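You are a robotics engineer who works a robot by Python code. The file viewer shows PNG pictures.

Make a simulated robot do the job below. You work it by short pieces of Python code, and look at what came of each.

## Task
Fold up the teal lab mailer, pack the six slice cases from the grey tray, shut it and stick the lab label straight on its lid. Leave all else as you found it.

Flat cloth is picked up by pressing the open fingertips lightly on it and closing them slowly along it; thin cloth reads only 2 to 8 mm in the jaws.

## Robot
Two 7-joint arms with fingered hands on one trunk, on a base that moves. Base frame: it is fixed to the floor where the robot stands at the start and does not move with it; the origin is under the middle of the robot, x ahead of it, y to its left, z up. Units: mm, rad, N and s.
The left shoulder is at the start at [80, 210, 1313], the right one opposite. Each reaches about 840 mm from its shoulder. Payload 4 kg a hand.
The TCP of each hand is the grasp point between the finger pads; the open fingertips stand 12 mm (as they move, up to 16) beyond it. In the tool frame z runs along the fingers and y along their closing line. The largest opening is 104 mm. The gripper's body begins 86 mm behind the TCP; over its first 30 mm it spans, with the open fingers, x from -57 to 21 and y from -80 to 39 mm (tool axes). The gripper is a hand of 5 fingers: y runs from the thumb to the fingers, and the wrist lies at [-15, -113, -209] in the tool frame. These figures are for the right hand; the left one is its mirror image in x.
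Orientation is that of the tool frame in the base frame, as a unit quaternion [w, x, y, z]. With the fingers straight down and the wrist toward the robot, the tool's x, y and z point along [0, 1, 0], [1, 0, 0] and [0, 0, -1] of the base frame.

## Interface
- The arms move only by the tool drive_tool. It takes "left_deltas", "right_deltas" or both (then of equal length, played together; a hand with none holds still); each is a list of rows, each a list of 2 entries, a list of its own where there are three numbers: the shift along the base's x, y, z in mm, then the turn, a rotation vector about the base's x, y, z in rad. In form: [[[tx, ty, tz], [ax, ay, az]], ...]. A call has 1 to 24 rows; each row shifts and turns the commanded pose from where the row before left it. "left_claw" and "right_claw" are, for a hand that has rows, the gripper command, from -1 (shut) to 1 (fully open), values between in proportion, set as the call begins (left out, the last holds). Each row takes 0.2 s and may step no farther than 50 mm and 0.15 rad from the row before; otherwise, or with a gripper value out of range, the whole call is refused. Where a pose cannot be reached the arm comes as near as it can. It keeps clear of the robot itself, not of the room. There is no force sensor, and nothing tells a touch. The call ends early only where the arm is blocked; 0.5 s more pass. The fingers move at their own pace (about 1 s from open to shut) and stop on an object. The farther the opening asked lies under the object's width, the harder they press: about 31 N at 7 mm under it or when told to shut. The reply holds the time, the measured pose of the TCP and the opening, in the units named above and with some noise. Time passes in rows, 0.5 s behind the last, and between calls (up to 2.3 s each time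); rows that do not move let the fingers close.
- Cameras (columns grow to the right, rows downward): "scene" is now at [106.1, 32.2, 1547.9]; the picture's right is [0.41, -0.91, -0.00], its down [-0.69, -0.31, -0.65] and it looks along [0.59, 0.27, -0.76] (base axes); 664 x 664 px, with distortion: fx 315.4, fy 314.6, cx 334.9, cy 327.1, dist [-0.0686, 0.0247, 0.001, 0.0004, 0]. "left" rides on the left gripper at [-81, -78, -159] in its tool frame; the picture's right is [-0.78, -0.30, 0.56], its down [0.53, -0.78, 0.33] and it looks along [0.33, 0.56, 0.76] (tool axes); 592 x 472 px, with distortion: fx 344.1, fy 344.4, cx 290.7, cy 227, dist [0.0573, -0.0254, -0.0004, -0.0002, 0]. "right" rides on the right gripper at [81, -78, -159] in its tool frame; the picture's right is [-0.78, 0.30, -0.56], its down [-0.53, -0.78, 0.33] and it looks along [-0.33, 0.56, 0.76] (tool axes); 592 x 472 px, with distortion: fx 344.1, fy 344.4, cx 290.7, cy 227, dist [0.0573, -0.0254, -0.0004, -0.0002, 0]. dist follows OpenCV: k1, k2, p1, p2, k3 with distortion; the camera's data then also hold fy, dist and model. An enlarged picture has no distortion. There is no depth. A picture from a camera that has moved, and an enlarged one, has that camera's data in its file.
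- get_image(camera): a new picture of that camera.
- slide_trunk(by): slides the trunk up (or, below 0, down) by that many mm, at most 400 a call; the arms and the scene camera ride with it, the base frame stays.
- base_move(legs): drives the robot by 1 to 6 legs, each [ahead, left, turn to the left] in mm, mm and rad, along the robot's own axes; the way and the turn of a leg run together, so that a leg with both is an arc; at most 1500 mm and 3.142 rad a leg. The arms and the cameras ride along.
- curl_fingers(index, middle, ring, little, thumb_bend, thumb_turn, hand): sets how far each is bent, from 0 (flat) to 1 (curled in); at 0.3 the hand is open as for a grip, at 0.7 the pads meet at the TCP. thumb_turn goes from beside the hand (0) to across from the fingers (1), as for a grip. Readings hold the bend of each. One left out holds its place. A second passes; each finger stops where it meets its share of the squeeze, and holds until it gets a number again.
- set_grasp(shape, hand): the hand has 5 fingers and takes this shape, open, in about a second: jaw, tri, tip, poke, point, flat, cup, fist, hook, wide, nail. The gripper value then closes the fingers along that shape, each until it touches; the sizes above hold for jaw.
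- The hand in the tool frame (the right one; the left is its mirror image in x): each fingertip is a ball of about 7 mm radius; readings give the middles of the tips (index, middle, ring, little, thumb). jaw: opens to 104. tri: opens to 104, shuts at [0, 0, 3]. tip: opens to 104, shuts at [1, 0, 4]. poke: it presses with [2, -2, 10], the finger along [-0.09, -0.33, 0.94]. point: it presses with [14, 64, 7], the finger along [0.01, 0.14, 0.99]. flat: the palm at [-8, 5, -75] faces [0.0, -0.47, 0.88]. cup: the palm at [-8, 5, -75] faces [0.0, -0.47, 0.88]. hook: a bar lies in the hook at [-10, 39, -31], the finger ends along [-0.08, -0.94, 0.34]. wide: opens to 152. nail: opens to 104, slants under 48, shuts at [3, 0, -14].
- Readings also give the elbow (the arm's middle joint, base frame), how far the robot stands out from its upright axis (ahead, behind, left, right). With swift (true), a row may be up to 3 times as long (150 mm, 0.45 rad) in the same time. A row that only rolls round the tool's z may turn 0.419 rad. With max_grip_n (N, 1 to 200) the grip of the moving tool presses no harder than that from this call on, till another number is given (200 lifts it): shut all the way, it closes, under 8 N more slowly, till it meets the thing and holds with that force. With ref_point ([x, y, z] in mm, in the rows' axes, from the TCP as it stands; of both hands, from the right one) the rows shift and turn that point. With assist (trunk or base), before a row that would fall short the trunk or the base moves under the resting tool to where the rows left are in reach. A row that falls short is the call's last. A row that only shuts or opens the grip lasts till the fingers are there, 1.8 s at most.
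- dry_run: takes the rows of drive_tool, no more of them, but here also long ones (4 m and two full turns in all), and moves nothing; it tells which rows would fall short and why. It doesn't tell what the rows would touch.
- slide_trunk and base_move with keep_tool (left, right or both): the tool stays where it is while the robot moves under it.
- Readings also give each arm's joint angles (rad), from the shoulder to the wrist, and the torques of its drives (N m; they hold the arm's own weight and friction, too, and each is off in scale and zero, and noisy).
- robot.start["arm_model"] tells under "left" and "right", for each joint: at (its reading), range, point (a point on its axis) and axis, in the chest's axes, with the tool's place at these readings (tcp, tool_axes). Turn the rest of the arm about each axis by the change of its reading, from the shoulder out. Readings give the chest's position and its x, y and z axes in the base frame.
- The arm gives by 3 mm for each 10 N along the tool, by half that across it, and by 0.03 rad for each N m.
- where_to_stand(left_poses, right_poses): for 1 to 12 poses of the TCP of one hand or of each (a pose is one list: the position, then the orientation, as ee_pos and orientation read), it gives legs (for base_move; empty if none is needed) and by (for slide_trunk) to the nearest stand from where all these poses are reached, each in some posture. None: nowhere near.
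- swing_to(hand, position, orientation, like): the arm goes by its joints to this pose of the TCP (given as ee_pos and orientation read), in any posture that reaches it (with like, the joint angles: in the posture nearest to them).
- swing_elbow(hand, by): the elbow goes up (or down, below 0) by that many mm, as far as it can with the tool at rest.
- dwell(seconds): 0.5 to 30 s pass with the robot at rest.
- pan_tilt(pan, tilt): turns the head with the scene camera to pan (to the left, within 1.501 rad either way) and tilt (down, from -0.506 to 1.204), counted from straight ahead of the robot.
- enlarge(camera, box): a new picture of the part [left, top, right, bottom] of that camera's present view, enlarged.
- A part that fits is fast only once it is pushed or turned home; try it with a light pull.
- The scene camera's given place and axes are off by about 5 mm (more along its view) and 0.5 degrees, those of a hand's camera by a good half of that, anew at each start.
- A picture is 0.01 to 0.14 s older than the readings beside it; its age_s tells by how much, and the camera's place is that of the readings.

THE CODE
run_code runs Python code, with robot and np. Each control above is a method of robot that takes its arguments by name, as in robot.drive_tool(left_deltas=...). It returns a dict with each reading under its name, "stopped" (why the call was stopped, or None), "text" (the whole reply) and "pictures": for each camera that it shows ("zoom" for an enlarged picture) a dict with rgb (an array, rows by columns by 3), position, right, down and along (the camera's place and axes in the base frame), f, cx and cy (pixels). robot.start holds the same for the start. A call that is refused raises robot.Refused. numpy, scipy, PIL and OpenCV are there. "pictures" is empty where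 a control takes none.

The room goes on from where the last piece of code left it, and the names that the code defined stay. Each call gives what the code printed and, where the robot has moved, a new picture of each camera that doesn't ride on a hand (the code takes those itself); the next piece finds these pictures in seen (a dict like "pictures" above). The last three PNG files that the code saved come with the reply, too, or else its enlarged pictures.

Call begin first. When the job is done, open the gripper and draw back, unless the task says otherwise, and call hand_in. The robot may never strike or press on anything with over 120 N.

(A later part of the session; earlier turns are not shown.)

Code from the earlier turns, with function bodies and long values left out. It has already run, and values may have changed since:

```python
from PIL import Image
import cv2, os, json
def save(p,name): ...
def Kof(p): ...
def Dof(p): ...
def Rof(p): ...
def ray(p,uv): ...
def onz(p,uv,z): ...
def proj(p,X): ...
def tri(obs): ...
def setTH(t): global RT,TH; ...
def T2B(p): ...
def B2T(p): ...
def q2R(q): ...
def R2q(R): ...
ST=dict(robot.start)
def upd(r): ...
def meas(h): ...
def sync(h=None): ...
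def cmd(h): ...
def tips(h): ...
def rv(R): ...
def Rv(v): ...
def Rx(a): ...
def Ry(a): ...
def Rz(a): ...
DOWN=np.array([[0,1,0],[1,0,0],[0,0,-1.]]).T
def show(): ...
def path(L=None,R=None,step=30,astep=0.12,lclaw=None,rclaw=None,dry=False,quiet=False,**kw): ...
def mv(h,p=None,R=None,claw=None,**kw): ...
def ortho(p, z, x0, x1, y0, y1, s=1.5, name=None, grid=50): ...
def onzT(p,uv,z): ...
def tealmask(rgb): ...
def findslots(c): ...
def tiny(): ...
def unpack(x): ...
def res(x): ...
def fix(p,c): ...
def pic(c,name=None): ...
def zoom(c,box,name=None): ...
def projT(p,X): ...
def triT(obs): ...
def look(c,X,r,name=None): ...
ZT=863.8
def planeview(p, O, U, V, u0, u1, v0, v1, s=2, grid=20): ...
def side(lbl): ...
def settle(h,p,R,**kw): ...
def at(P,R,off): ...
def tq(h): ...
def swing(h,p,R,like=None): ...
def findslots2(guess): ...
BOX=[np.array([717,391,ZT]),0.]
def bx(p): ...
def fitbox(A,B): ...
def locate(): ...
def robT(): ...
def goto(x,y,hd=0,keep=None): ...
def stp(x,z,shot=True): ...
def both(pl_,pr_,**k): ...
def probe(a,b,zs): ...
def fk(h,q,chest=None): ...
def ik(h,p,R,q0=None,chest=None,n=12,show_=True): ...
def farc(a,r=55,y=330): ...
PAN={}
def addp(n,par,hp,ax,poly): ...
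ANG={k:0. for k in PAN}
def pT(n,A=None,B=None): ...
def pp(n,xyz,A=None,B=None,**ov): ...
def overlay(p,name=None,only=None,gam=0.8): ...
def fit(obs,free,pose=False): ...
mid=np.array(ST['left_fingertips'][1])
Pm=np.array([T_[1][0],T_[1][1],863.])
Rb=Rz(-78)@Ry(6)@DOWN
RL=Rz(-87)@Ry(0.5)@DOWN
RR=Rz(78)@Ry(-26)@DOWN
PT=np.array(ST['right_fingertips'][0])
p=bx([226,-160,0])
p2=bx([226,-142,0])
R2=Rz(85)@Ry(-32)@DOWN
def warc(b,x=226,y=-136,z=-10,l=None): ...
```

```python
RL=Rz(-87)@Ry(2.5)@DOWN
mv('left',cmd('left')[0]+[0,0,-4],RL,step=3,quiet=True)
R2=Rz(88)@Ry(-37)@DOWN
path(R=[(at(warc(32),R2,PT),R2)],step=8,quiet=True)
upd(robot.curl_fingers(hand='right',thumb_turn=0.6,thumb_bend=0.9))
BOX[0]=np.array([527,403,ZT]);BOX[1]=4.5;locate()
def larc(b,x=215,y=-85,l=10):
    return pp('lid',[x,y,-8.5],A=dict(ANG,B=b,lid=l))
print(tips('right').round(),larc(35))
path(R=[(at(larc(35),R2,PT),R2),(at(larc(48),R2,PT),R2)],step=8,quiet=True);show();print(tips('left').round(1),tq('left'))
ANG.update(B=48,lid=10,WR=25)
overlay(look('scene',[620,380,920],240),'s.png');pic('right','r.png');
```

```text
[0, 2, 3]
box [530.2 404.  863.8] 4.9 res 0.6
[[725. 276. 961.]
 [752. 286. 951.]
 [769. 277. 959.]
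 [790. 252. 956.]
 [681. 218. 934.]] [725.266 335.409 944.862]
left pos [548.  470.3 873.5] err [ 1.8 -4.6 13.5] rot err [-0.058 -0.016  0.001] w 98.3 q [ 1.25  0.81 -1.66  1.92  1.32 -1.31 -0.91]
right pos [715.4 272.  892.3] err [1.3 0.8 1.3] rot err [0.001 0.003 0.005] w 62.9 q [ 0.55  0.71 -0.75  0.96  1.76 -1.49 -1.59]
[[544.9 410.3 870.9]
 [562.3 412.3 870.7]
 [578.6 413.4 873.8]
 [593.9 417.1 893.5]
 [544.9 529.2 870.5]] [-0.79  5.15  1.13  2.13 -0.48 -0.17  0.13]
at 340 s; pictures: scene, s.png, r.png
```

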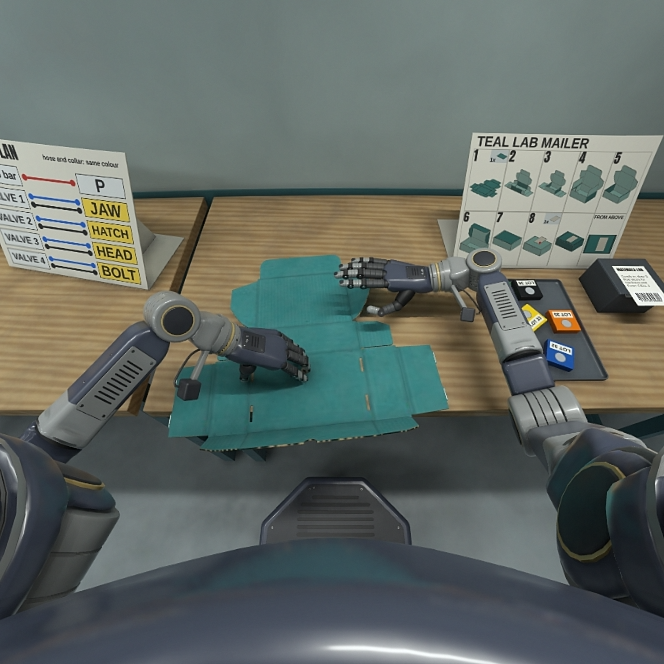

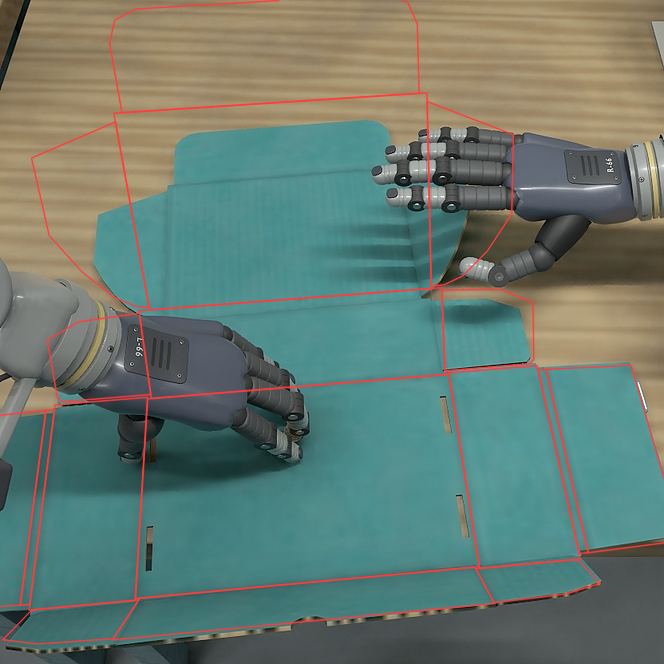

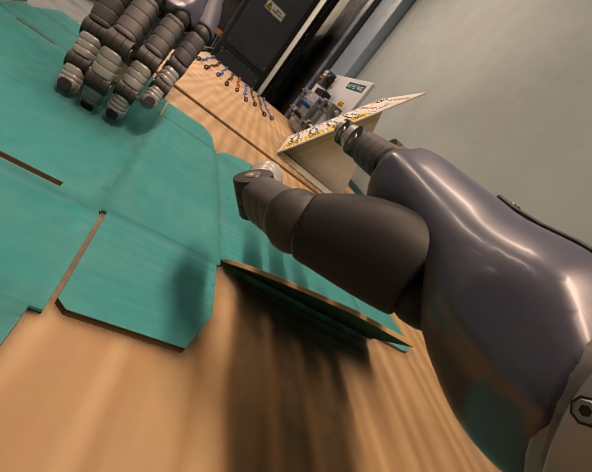

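```python
p=bx([226,-200,0])
path(R=[(at([p[0]-20,p[1],985],R2,PT),R2)],step=15,quiet=True)
upd(robot.curl_fingers(hand='right',thumb_turn=0.0,thumb_bend=0.7))
RR=Rz(82)@Ry(-26)@DOWN
path(R=[(at([p[0],p[1],900],RR,PT),RR)],step=15,quiet=True)
ANG.update(B=3,lid=0,WR=35)
zs=look('scene',[760,280,890],120);zr=zoom('right',[150,20,390,210]);overlay(zs,'s.png');overlay(zr,'r.png');
```

```text
at 345 s; pictures: scene, s.png, r.png
```

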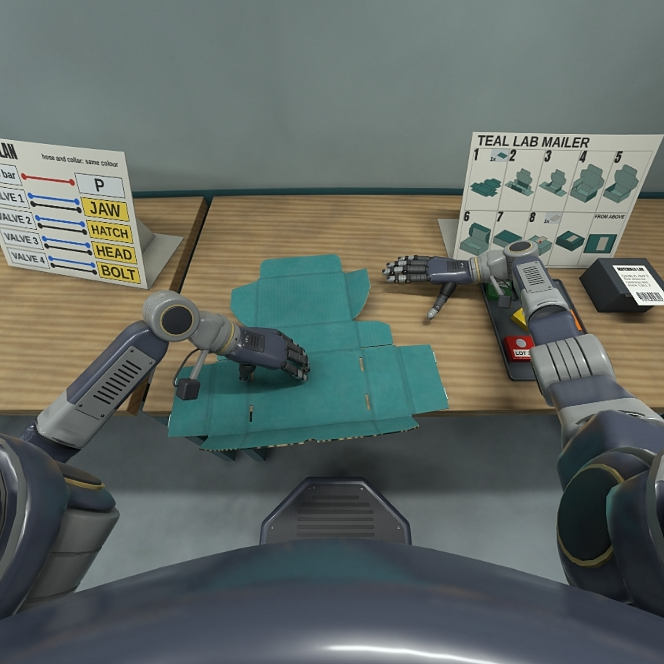

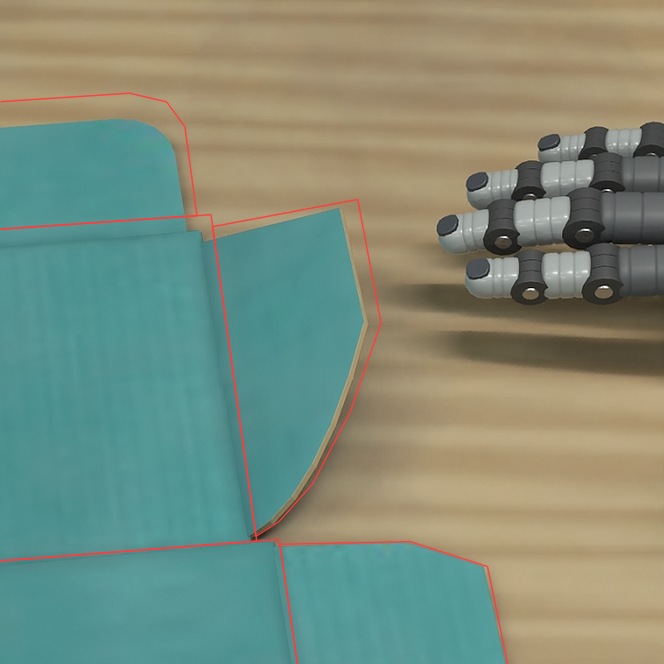

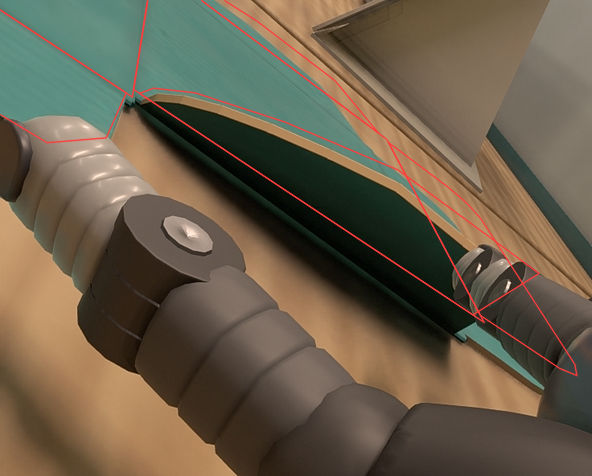

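```python
upd(robot.set_grasp(shape='flat',hand='right'))
upd(robot.curl_fingers(hand='right',index=0,middle=0,ring=0,little=0))
print(ST['right_fingertips']);PT=np.array(ST['right_fingertips'][0]);sync('right')
def bp(x,y,z): p=bx([x,y,0]);return np.array([p[0],p[1],z])
path(R=[(at(bp(222,-185,872),RR,PT),RR),(at(bp(222,-160,869),RR,PT),RR),(at(bp(222,-125,869),RR,PT),RR)],step=8,quiet=True)
print(tips('right').round(1))
zoom('right',[150,20,390,210],'r1.png')
path(R=[(at(bp(222,-90,869),RR,PT),RR)],step=5,quiet=True)
print(tips('right').round(1),tq('right'))
ANG.update(B=6,lid=0,WR=42)
overlay(look('scene',[700,330,890],180),'s.png');zoom('right',[150,20,390,210],'r.png');
```

```text
[[12.1, 96.8, -25.0], [-10.5, 106.1, -19.6], [-32.2, 97.5, -23.7], [-54.2, 76.4, -36.0], [41.3, 55.7, -46.9]]
[[761.3 298.2 870. ]
 [785.3 306.8 869.2]
 [805.3 294.2 869.1]
 [823.6 266.9 871.1]
 [725.7 257.7 872.2]]
[[757.9 334.  868.6]
 [782.6 342.4 868. ]
 [802.  330.  867.7]
 [820.2 302.7 869.7]
 [722.4 293.5 870.8]] [-0.82 12.93  2.3   5.53  1.71 -0.24  0.06]
at 352 s; pictures: scene, r1.png, s.png, r.png
```

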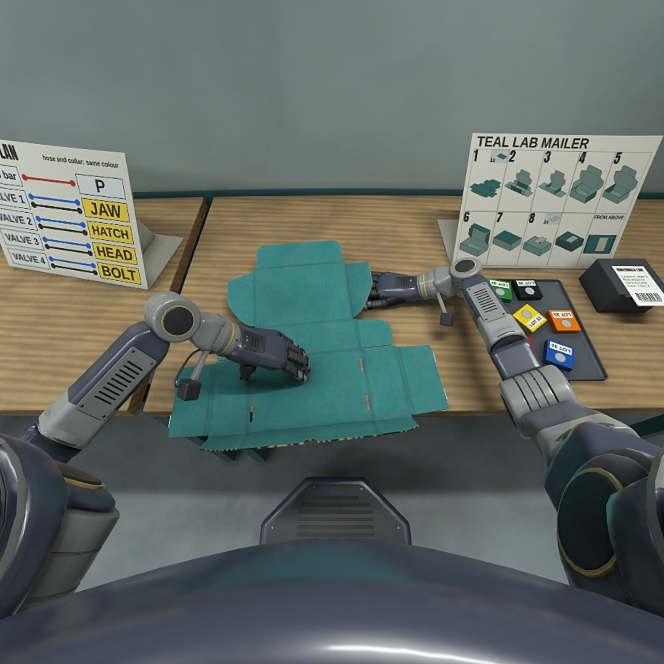

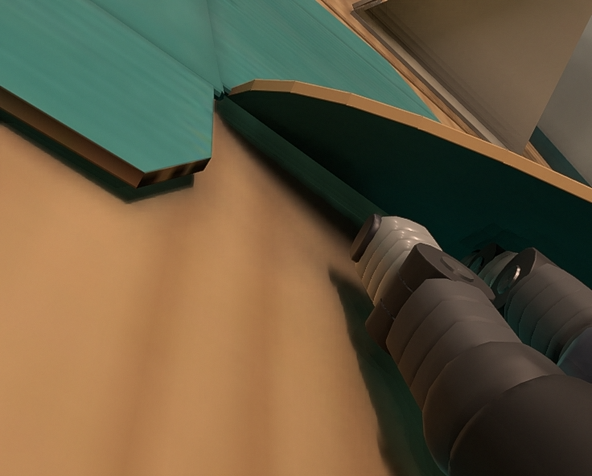

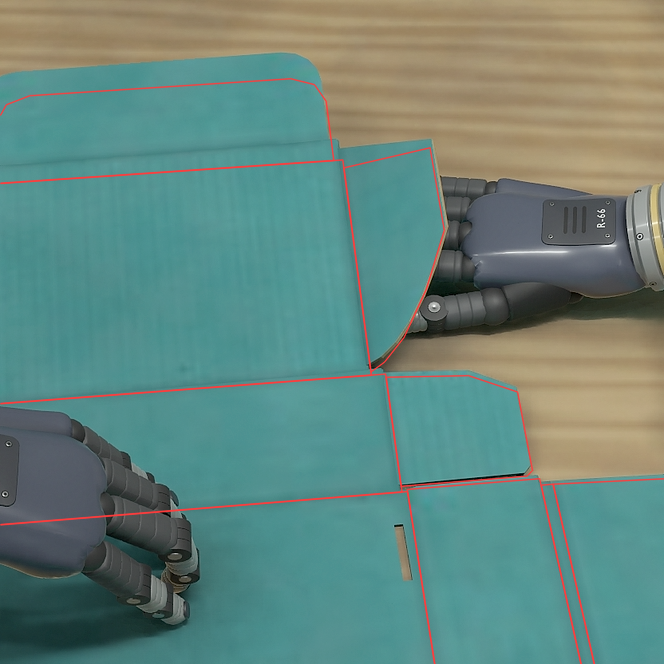

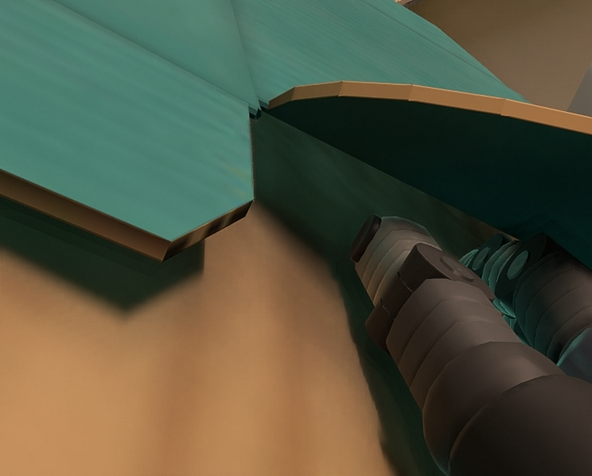

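```python
TT=np.array(ST['right_fingertips'][4])
def larc(b,x=198,y=-75,l=8):
    return pp('lid',[x,y,-9.5],A=dict(ANG,B=b,lid=l))
R2=Rz(90)@Ry(-35)@DOWN
print(larc(15),larc(25),larc(70))
path(R=[(at(bp(192,-112,880),RR,TT),RR),(at(larc(20,l=5),R2,TT),R2),(at(larc(30),R2,TT),R2),(at(larc(40),R2,TT),R2)],step=8,quiet=True)
ANG.update(B=40,lid=8);print(tips('right').round(1),tq('right'))
overlay(look('scene',[620,380,920],240),'s1.png')
path(R=[(at(larc(b),R2,TT),R2) for b in(50,60,70)],step=8,quiet=True)
ANG.update(B=70,lid=8);print(tips('right').round(1),tq('right'));show()
overlay(look('scene',[620,380,940],240),'s.png');overlay(pic('right'),'r.png');
```

```text
[731.203 345.954 891.846] [724.348 345.367 911.997] [656.941 339.591 976.532]
[[735.1 390.4 944. ]
 [758.3 402.9 946.4]
 [779.3 392.7 943.7]
 [801.2 368.2 941.9]
 [708.2 346.1 938.4]] [-0.19 13.76  2.61  6.12  2.01 -0.63  0.2 ]
[[686.8 385.5 981.8]
 [709.9 397.9 984.1]
 [731.  387.7 981.3]
 [752.8 363.3 979.3]
 [659.9 341.8 976.3]] [-0.69 11.29  2.25  5.33  1.63 -0.35  0.05]
left pos [547.9 470.  873.8] err [ 1.7 -5.  13.8] rot err [-0.06  -0.016  0.001] w 98.4 q [ 1.25  0.81 -1.66  1.92  1.32 -1.31 -0.91]
right pos [698.1 321.4 906.3] err [-0.2  0.6  0.1] rot err [-0.003  0.003 -0.007] w 36.9 q [ 0.52  0.67 -0.82  1.13  1.71 -1.39 -1.45]
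at 358 s; pictures: scene, s1.png, s.png, r.png
```

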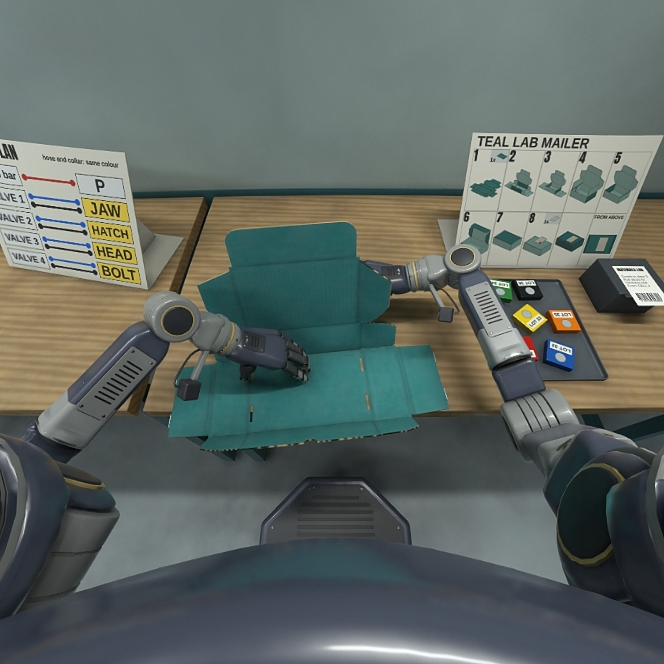

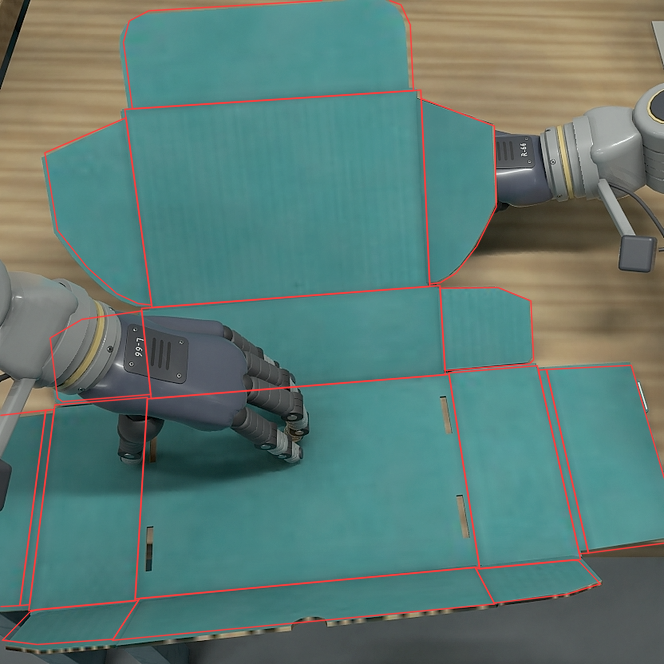

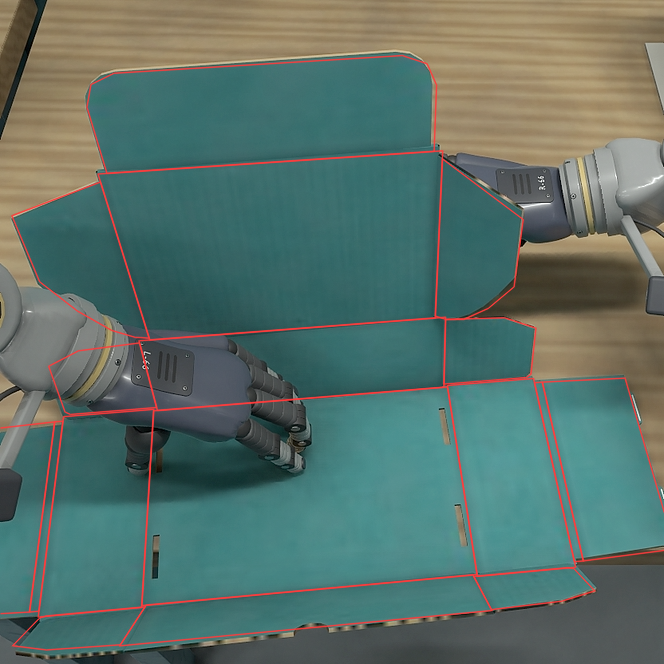

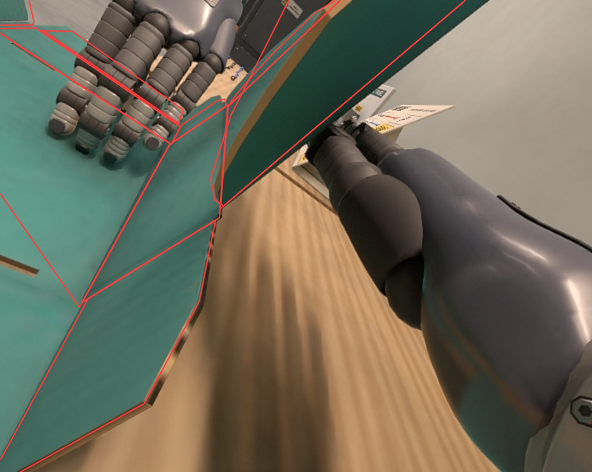

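```python
path(R=[(at(larc(b),R2,TT),R2) for b in(55,40,30)],step=10,quiet=True)
MCP=np.array([[7,33,-82],[-11,36,-83],[-29,33,-83],[-46,26,-84],[0,-27,-95.]]);FL=[92,99,93,78,106]
def cloud(h,p,R,ft=None):
    ft=np.array(ST[h+'_fingertips'] if ft is None else ft,float).copy()
    if h=='left': ft[:,0]*=-1
    P=[];r=[];nm=[]
    for i in range(5):
        a=MCP[i];b=ft[i];c=np.linalg.norm(b-a);ch=(b-a)/c
        th_=1e-3 if c>=FL[i] else np.interp(-c/FL[i],-np.sinc(np.linspace(1e-3,3,100)/np.pi),np.linspace(1e-3,3,100))
        n=np.cross(ch,[1,0,0.])*(1 if i<4 else -1);n/=np.linalg.norm(n);rad=c/2/np.sin(th_)
        for t in np.linspace(-1,1,13):
            P.append((a+b)/2+ch*rad*np.sin(t*th_)+n*rad*(np.cos(t*th_)-np.cos(th_)));r.append(7.5+(1-t)*(1 if i<4 else 3.5));nm.append('imrlt'[i])
    for t in np.linspace(0,1,7):
        for x in np.linspace(-42,6,4):
            P.append(np.array([x*(1-.6*t)-9*t,22-72*t,-80-40*t]));r.append(15+9*t);nm.append('palm')
    for t in np.linspace(0,1,6):
        P.append(np.array([-15,-62-51*t,-138-71*t]));r.append(33+14*t);nm.append('wrist')
    P.append([81,-80,-165]);r.append(24);nm.append('cam')
    for t in(.3,.6): P.append([81-90*t,-85-8*t,-170-10*t]);r.append(10);nm.append('cam')
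    P=np.array(P,float)
    if h=='left':P[:,0]*=-1
    return np.array(p)+P@R.T,np.array(r),nm
def pdist(n,X,A=None):
    R,t=pT(n,A);Q=(X-t)@R;poly=PAN[n]['poly'][:,:2].astype(np.float32)
    d=np.array([min(0,cv2.pointPolygonTest(poly,(float(q[0]),float(q[1])),True)) for q in Q])
    return np.hypot(d,Q[:,2])-1.2
def clear(h,p,R,A=None,ft=None,lim=12):
    X,r,nm=cloud(h,p,R,ft);o={}
    for n in PAN:
        d=pdist(n,X,A)-r
        for part in dict.fromkeys(nm):
            m=min(d[i] for i in range(len(d)) if nm[i]==part)
            if m<lim:o[n+':'+part]=int(round(m))
    d=X[:,2]-r-860.5;d[X[:,0]+r<481]=99;i=d.argmin()
    if d[i]<lim:o['table:'+nm[i]]=int(round(d[i]))
    return o
A2=dict(ANG,B=116,lid=8,WR=42)
for x,y,roll in[(-5,60,25),(-10,80,28),(-10,100,28),(-15,80,30)]:
    RL=Rz(BOX[1])@Ry(-roll)@Rz(-90)@DOWN
    print(x,y,roll,clear('left',bp(x,y,872),RL,A2))
ik('left',bp(-10,80,872),Rz(BOX[1])@Ry(-28)@Rz(-90)@DOWN,n=2)
ANG.update(B=45,lid=0)
overlay(look('scene',[620,380,940],240),'s.png');zr=pic('right');overlay(zr,'r.png');
```

```text
-5 60 25 {'base:i': -5, 'base:m': 2, 'base:r': 12, 'base:t': -1, 'lid:l': 3, 'lid:palm': 2, 'lid:wrist': 4, 'T:wrist': 11, 'WL:palm': 3, 'WL:wrist': -6, 'SL:t': -1, 'table:i': -2}
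-10 80 28 {'base:i': -5, 'base:m': 3, 'lid:l': 11, 'lid:palm': 10, 'WL:wrist': 9, 'SL:t': -1, 'table:i': -2}
-10 100 28 {'base:i': -5, 'base:m': 3, 'lid:l': 11, 'lid:palm': 10, 'WL:palm': 12, 'WL:wrist': 11, 'SL:t': -1, 'table:i': -2}
-15 80 30 {'base:i': -5, 'base:m': 3, 'SL:t': -1, 'table:i': -2}
left cost 1.13 err 0.0 [ 1.38  1.33 -2.37  2.28  0.44 -0.44 -0.22] elbow [ 317.  853. 1164.]
at 360 s; pictures: scene, s.png, r.png
```

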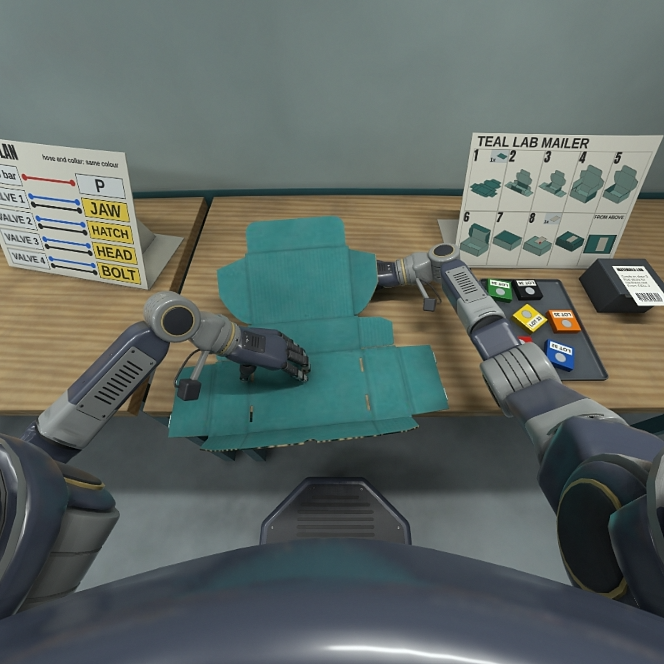

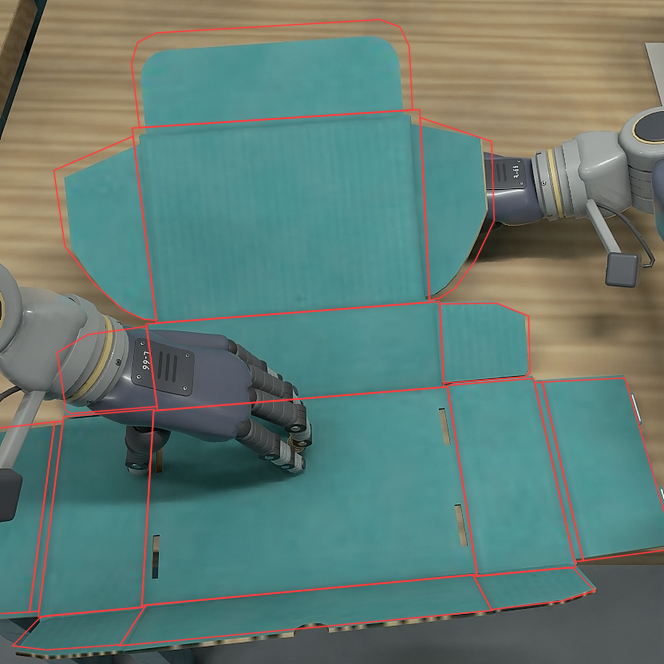

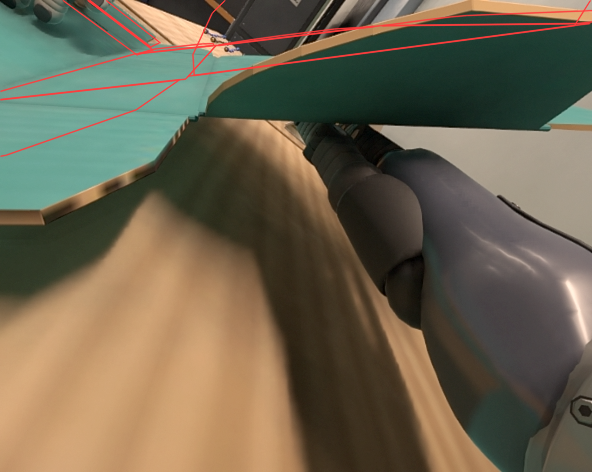

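```python
RL=Rz(BOX[1])@Ry(-27)@Rz(-90)@DOWN
mv('left',meas('left')[0]+[0,0,20],None,quiet=True,step=12)
mv('left',bp(-8,80,895),RL,quiet=True);sync('left')
mv('left',bp(-8,80,864),RL,step=6);print(tips('left').round(1),tq('left'))
locate()
path(R=[(at(larc(b),R2,TT),R2) for b in(45,60,75,90,100)],step=8,quiet=True)
ANG.update(B=100,lid=8);print(tips('right')[4].round(1),larc(100),tq('right'));show()
overlay(look('scene',[560,380,960],240),'s.png');overlay(pic('right'),'r.png');
```

```text
left pos [514.6 480.2 870. ] err [-0.8 -2.8  6. ] rot err [-0.022 -0.001 -0.005] w 96.2 q [ 1.69  1.03 -2.29  2.26  0.84 -0.67 -0.88]
right pos [760.3 328.  852.5] err [-0.6  1.8  1.3] rot err [-0.002 -0.001 -0.006] w 38.5 q [ 0.26  0.86 -0.71  0.56  1.82 -1.39 -1.77]
[[519.  422.2 866.9]
 [530.9 422.7 872.9]
 [544.2 424.2 883. ]
 [549.  427.7 907.4]
 [511.6 540.4 868.2]] [-1.45  5.52  0.44  0.28 -0.09 -0.58  0.1 ]
[2, 3]
box [527.6 403.4 863.8] 5.51 res 0.0
[596.1 336.3 985.8] [592.416 334.345 983.305] [-0.82  8.15  1.58  5.3   1.52 -0.16  0.03]
left pos [516.5 477.9 873.9] err [ 1.1 -5.1  9.9] rot err [-0.027 -0.007  0.003] w 92.9 q [ 1.69  1.02 -2.29  2.26  0.83 -0.68 -0.87]
right pos [633.4 314.9 914.3] err [-0.3 -0.7  1.4] rot err [-0.003  0.003 -0.007] w 37.0 q [ 0.71  0.48 -0.87  1.44  1.6  -1.46 -1.34]
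at 370 s; pictures: scene, s.png, r.png
```

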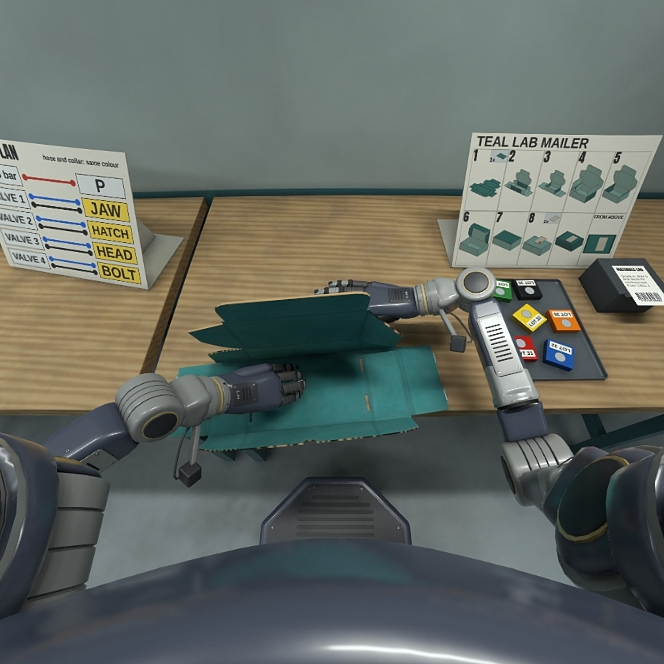

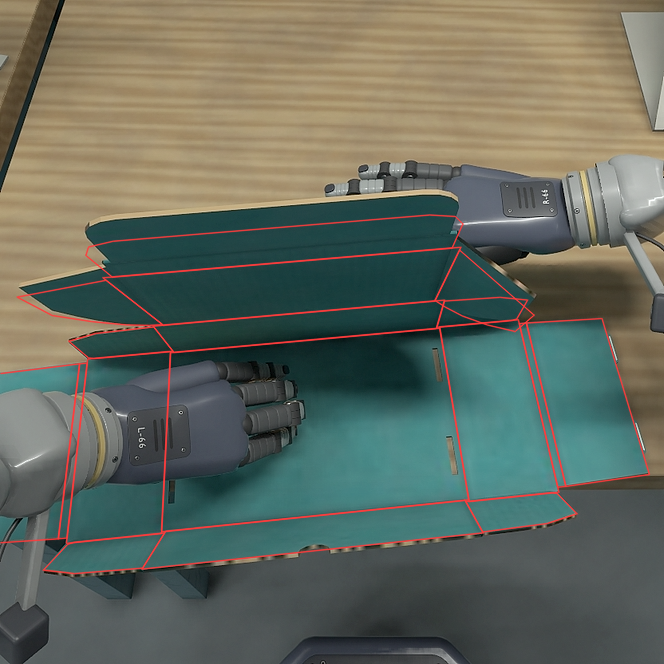

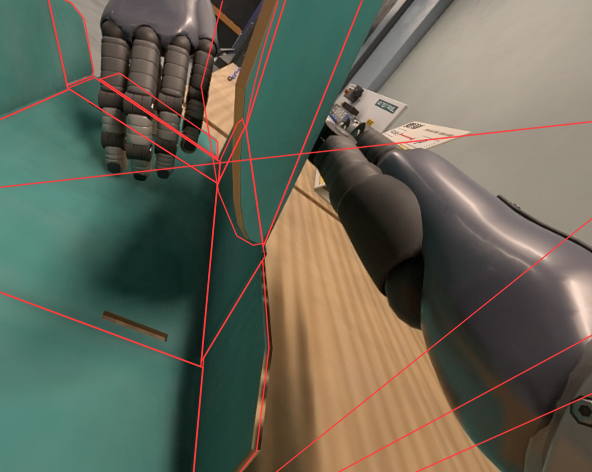

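```python
path(R=[(at(larc(b),R2,TT),R2) for b in(108,117)],step=6,quiet=True)
ANG.update(B=116,lid=8,T=-8)
overlay(look('scene',[560,380,960],240),'s1.png')
path(R=[(at(larc(b),R2,TT),R2) for b in(100,85,70,60)],step=10,quiet=True)
ANG.update(B=90,lid=0)
zs=look('scene',[600,390,980],220);zr=pic('right');overlay(zs,'s.png');overlay(zr,'r.png');
```

```text
at 379 s; pictures: scene, s1.png, s.png, r.png
```

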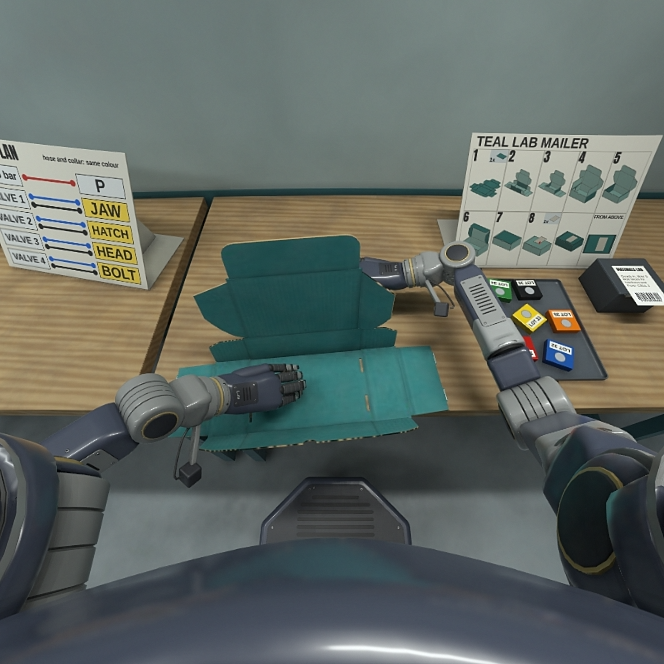

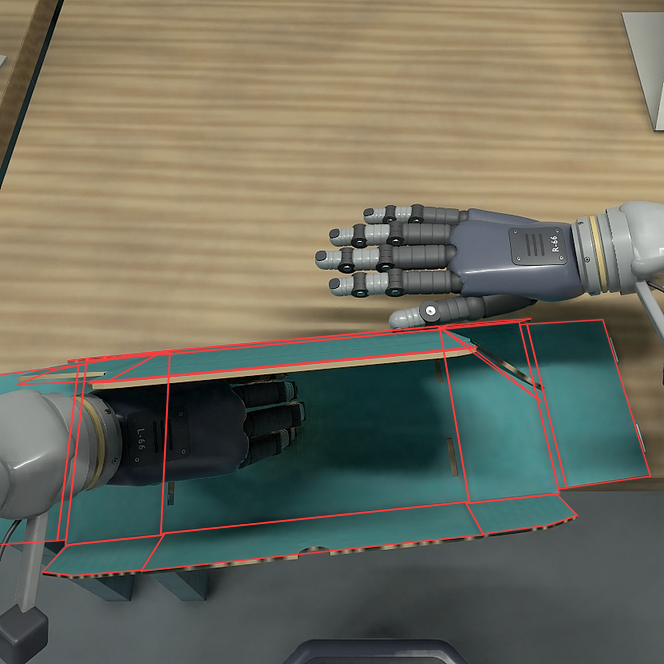

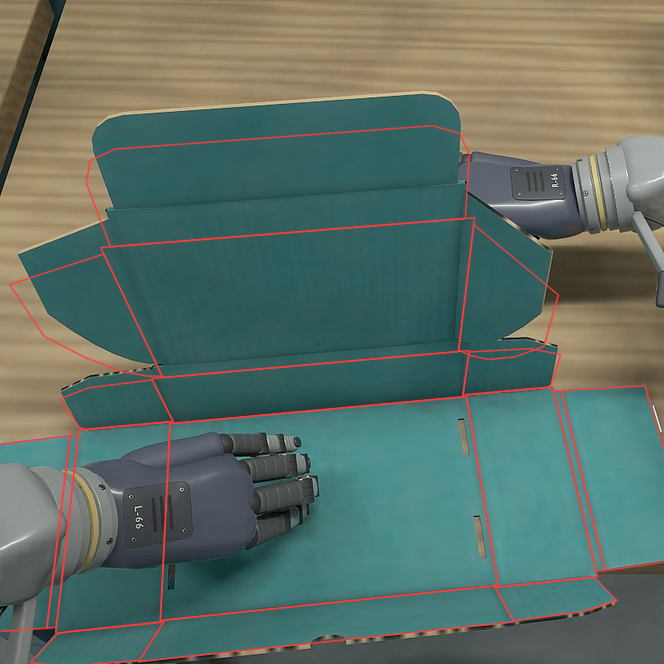

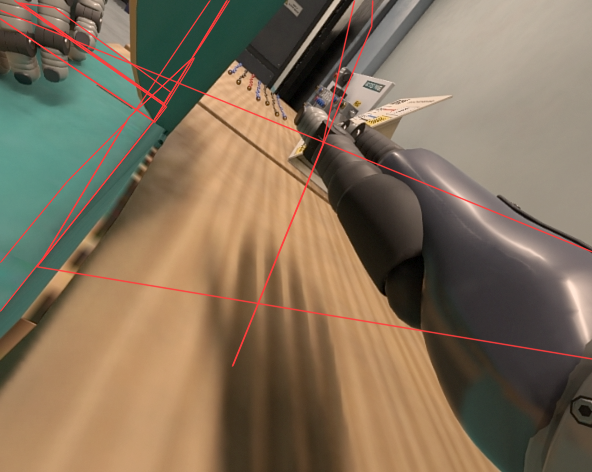

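```python
fit([(zs,'lid',1,(467,183)),(zs,'lid',2,(106,210)),(zs,'B',1,(468,338)),(zs,'B',2,(152,367)),(zs,'BL',3,(62,391)),(zs,'BR',3,(557,346)),(zs,'T',3,(424,93)),(zs,'T',4,(122,114)),(zs,'WR',5,(552,250))],['B','lid','T','WR'])
def overlay(p,name=None,only=None,gam=0.8):
    im=(255*(np.asarray(p['rgb'])/255.)**gam).astype(np.uint8).copy();H,W=im.shape[:2]
    for n in PAN:
        if only and n not in only: continue
        X=pp(n,PAN[n]['poly'])
        for i in range(len(X)):
            S=np.linspace(X[i-1],X[i],12);c=(T2B(S)-p['position'])@Rof(p).T
            ok=(c[:,2]>20)&(np.hypot(c[:,0],c[:,1])<1.45*c[:,2]);uv=projT(p,S)
            for j in range(11):
                if ok[j] and ok[j+1] and np.abs(uv[j:j+2]).max()<1e4: cv2.line(im,tuple(int(v) for v in np.round(uv[j]*16)),tuple(int(v) for v in np.round(uv[j+1]*16)),(255,60,60),1,cv2.LINE_AA,4)
    if name: Image.fromarray(im).save(name)
    return im
```

```text
{'B': np.float64(81.9), 'lid': np.float64(0.4), 'T': np.float64(1.8), 'WR': np.float64(37.8)} [527.6 403.4 863.8] 5.5 res [-0.5 -0.6 -0.2 -0.1 -1.   0.8  0.1 -0.3 -1.4 -0.8  0.7 -0.1  0.9 -0.4 -1.2  0.   0.7  0.5]
at 379 s; pictures: none, as the robot has not moved
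```

```python
R3=Rz(102)@Ry(-33)@DOWN
def barc(b,x=137,y=-15): return pp('B',[x,y,-9.2],A=dict(ANG,B=b))
for b in(75,100,125):
    A=dict(ANG,B=b);print(b,barc(b).round(),clear('right',at(barc(b),R3,TT),R3,A),clear('left',*meas('left'),A))
path(R=[(at(barc(65,x=150,y=-60),R3,TT),R3),(at(barc(72),R3,TT),R3)],dry=True);
```

```text
75 [630. 398. 918.] {'B:t': 2, 'lid:t': 6, 'BR:cam': 6} {'base:i': -1, 'base:m': 6, 'base:t': 8, 'SL:t': 0, 'table:i': 2}
100 [604. 396. 924.] {'B:t': 2, 'lid:t': 6, 'BR:cam': 10} {'base:i': -1, 'base:m': 6, 'base:t': 8, 'SL:t': 0, 'table:i': 2}
125 [578. 393. 917.] {'B:t': 2, 'lid:t': 7} {'base:i': -1, 'base:m': 6, 'base:t': 8, 'B:l': 5, 'lid:r': 8, 'lid:l': -9, 'lid:palm': -10, 'lid:wrist': 8, 'WL:palm': -8, 'WL:wrist': -13, 'SL:t': 0, 'table:i': 2}
4 every row is in reach
right fingertips at the last pose, as now bent (base frame): [[425.0, 667.0, 921.0], [437.0, 690.0, 923.0], [460.0, 694.0, 921.0], [493.0, 687.0, 920.0], [427.0, 615.0, 918.0]]
at 381 s; pictures: scene
```

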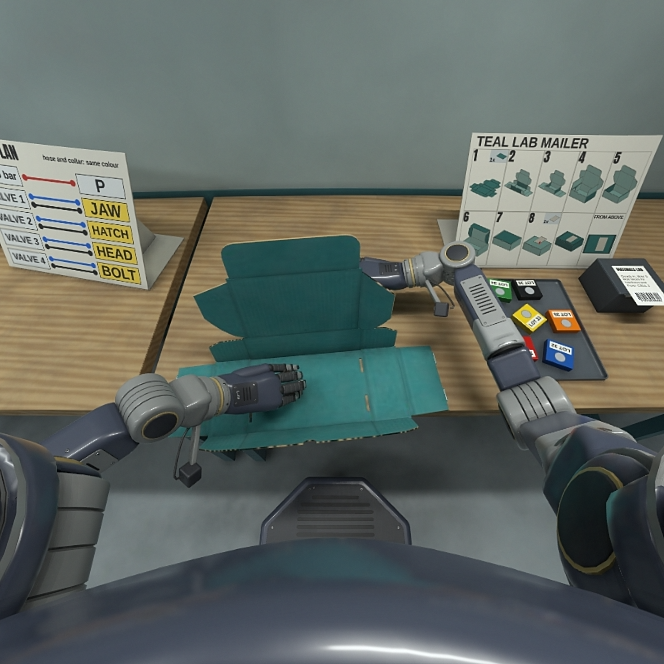

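```python
R3=Rz(101)@Ry(-31)@DOWN
path(R=[(at(barc(62,x=160,y=-60),R3,TT),R3)]+[(at(barc(b,y=-42),R3,TT),R3) for b in(70,85,100,112,120,127)],step=7,quiet=True)
print(tips('right')[4],barc(127,y=-42));show()
ANG.update(B=124,lid=-5)
overlay(look('scene',[560,380,920],200),'s1.png');overlay(pic('right'),'r.png')
path(R=[(at(barc(b,y=-42),R3,TT),R3) for b in(110,95,80,68)],step=10,quiet=True)
ANG.update(B=88,lid=0)
zs=look('scene',[600,390,980],220);overlay(zs,'s.png');
```

```text
[583.658 369.285 920.516] [579.15  366.219 916.294]
left pos [516.2 477.6 874.2] err [ 0.8 -5.5 10.2] rot err [-0.029 -0.007  0.002] w 92.1 q [ 1.69  1.02 -2.29  2.27  0.83 -0.68 -0.87]
right pos [623.4 350.4 848.7] err [-0.8 -0.5  1.3] rot err [ 0.005  0.009 -0.011] w 35.5 q [ 0.52  0.55 -0.91  1.18  1.62 -1.46 -1.55]
at 392 s; pictures: scene, s1.png, r.png, s.png
```

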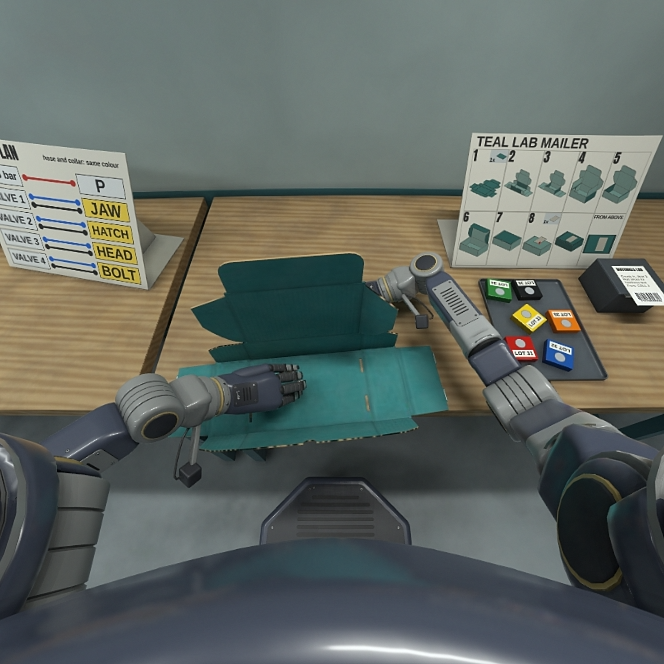

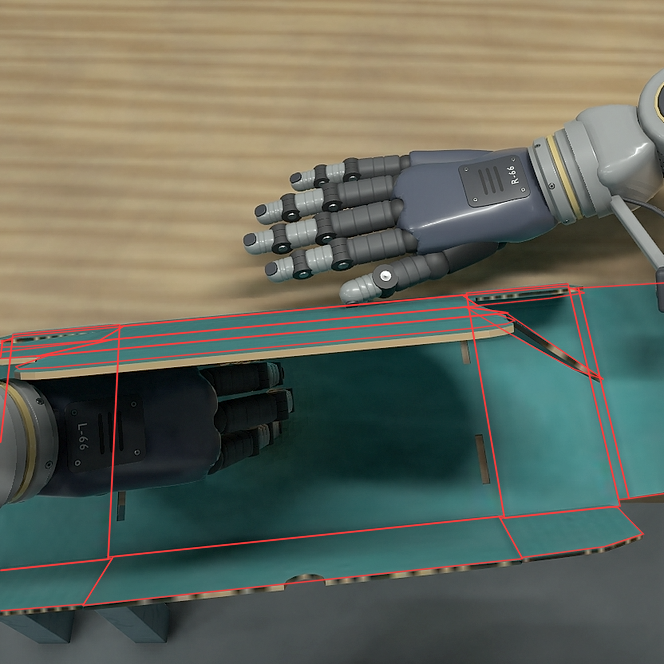

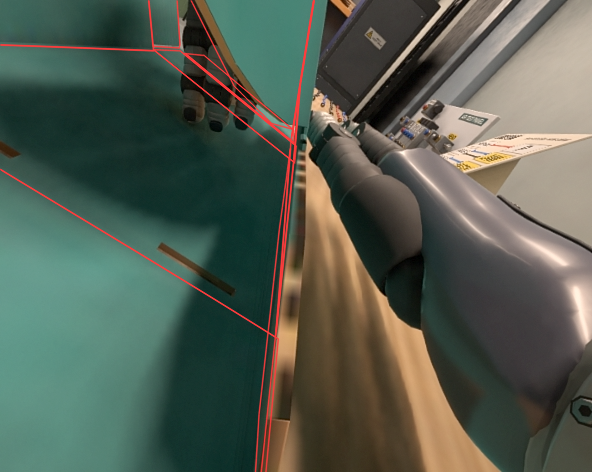

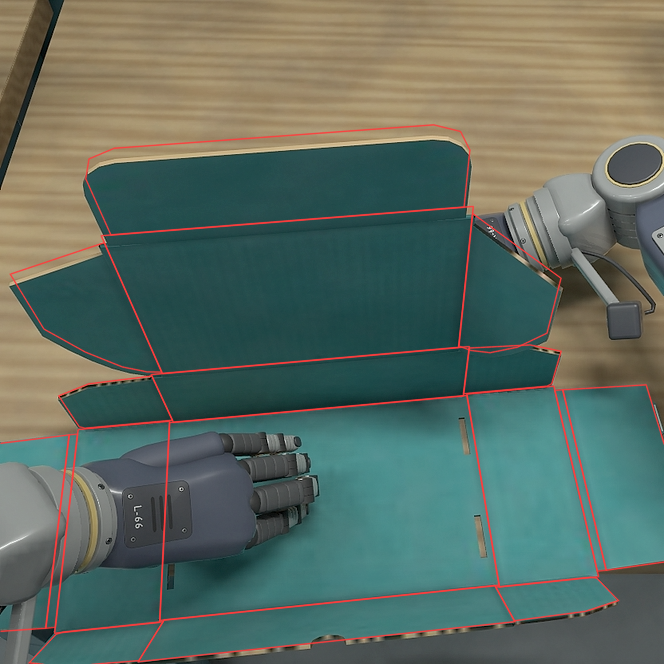

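```python
ANG.update(B=87.5,lid=3,T=3,WR=40)
p=cmd('right')[0]
path(R=[(p+[15,-20,40],None),(p+[15,-200,90],Rz(90)@Ry(-25)@DOWN),([520,90,1030],Rz(50)@Ry(-15)@DOWN)],quiet=True)
mv('left',meas('left')[0]+[-8,0,22],None,quiet=True,step=12)
RL=Rz(BOX[1]-90)@Ry(2)@DOWN
print(clear('left',bp(4,75,874),RL,dict(ANG,F=127)))
mv('left',bp(0,75,895),RL,quiet=True)
goto(40,400,keep='left');sync()
mv('left',bp(4,75,893),RL,quiet=True)
mv('left',bp(4,75,861),RL,step=6);print(tips('left').round(1))
upd(robot.set_grasp(shape='point',hand='right'));PT=np.array(ST['right_fingertips'][0])
locate()
RR=Rz(15)@Ry(-45)@DOWN
def farc(a,x=-135,y=30): return pp('F',[x,y,-8.6],A=dict(ANG,F=a))
for a in(45,90,127): print(farc(a).round(),clear('right',at(farc(a),RR,PT),RR,dict(ANG,F=a)))
ik('right',at(farc(45),RR,PT),RR,n=1);ik('right',at(farc(127),RR,PT),RR,n=1);tiny()
```

```text
{'base:i': -2, 'base:m': -3, 'base:r': 0, 'base:t': 12, 'SL:t': 5, 'table:m': 0}
robot (array([ 35.569, 403.066]), 0.006999999999999951) [550.0, 270.0, 472.0, 447.0]
left pos [525.4 478.7 872.1] err [ 1.   0.2 11.1] rot err [-0.043 -0.018 -0.001] w 93.9 q [ 0.69  1.11 -1.53  1.39  1.61 -1.08 -0.93]
right pos [ 363.7  145.8 1030.9] err [-1.3  1.6  0.1] rot err [-0.001 -0.002 -0.   ] w 38.9 q [ 1.57  0.54 -0.79  2.19  1.52 -1.89 -0.64]
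[[524.8 420.8 869.2]
 [541.1 422.1 870.3]
 [558.3 423.1 872.2]
 [573.4 427.3 891.8]
 [519.5 537.9 871.4]]
[0, 2, 3]
box [527.4 403.3 863.8] 5.44 res 0.3
[401. 421. 898.] {'F:i': -1}
[440. 425. 921.] {'F:i': 0}
[476. 429. 914.] {'F:i': 0}
right cost 54.14 err 10.2 [ 0.22  0.83 -2.57  1.83 -0.74 -1.95  2.11] elbow [ 340.  135. 1031.]
right cost 1.03 err 0.0 [ 0.84  0.68 -2.45  1.83 -1.06 -1.33  1.82] elbow [241.  37. 998.]
at 410 s; pictures: scene, t.png
```

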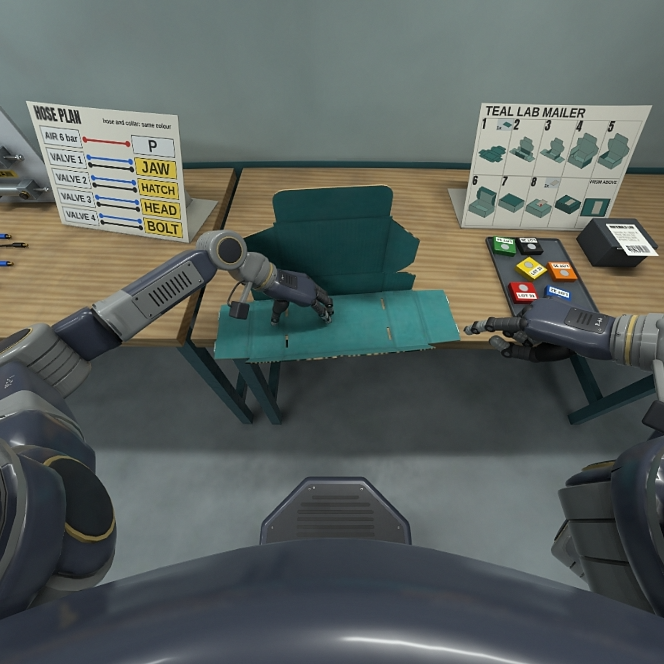

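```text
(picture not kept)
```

```python
RR=Rz(33)@Ry(-42)@DOWN
for a in(45,90,127): print(farc(a).round(),clear('right',at(farc(a),RR,PT),RR,dict(ANG,F=a)))
q=ik('right',at([370,380,930],RR,PT),RR,n=8)
ik('right',at(farc(127),RR,PT),RR,q0=q,n=1);
```

```text
[401. 421. 898.] {'F:i': -3}
[440. 425. 921.] {'F:i': 0}
[476. 429. 914.] {'F:i': 0}
right cost 2555.65 err 71.5 [ 1.54  1.01 -2.57  2.17  2.15  0.43 -1.49] elbow [ 113.  -69. 1076.]
right cost 0.47 err 0.0 [-0.39 -0.89  0.02  2.11 -0.89  0.24  0.86] elbow [-111.   98. 1046.]
right cost 0.68 err 0.0 [-0.18 -0.89 -0.02  2.11  1.9  -0.39 -2.02] elbow [-126.  148. 1046.]
right cost 1195.41 err 48.8 [-1.   -0.95  0.36  2.11 -2.86 -0.16 -3.  ] elbow [ -29.  -18. 1062.]
right cost 0.06 err 0.0 [-0.81 -0.44  0.26  1.9   0.15 -0.09 -0.04] elbow [ 12.  91. 958.]
at 410 s; pictures: none, as the robot has not moved
```

```python
goto(-20,410,keep='left')
q=ik('right',at([365,360,940],RR,PT),RR,q0=[-.6,-.6,0,1.9,0,0,0],n=1)
swing('right',at([365,360,940],RR,PT),RR,like=q)
mv('right',at([380,420,895],RR,PT),RR,quiet=True);sync('right');locate()
path(R=[(at(farc(a),RR,PT),RR) for a in(45,60,75,90,105,116,128)],step=6,quiet=True)
print(tips('right')[0],farc(128));show()
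ANG['F']=126
overlay(look('scene',[480,400,900],170),'s1.png')
path(R=[(at(farc(a),RR,PT),RR) for a in(110,95,80,65)],step=10,quiet=True)
ANG['F']=88
zs=look('scene',[520,400,900],220);overlay(zs,'s.png');
```

```text
robot (array([-17.526, 407.166]), 0.0050000000000000044) [609.0, 270.0, 436.0, 448.0]
right cost 0.30 err 0.0 [-0.28 -0.71  0.15  2.1  -1.56  0.42  1.58] elbow [-144.  141. 1005.]
[0, 2, 3]
box [530.6 394.6 863.8] 4.68 res 0.3
[480.124 418.697 909.404] [480.705 420.566 913.836]
left pos [528.2 474.5 873.9] err [ 3.8 -4.  12.9] rot err [-0.055 -0.016 -0.001] w 95.8 q [ 0.53  1.14 -1.43  1.12  1.68 -1.11 -1.05]
right pos [448.6 381.2 868. ] err [ 1.  -1.2  0.2] rot err [ 0.002 -0.001  0.006] w 0.0 q [-0.23 -0.24  0.    1.79 -2.03  0.39  1.99]
at 430 s; pictures: scene, s1.png, s.png
```

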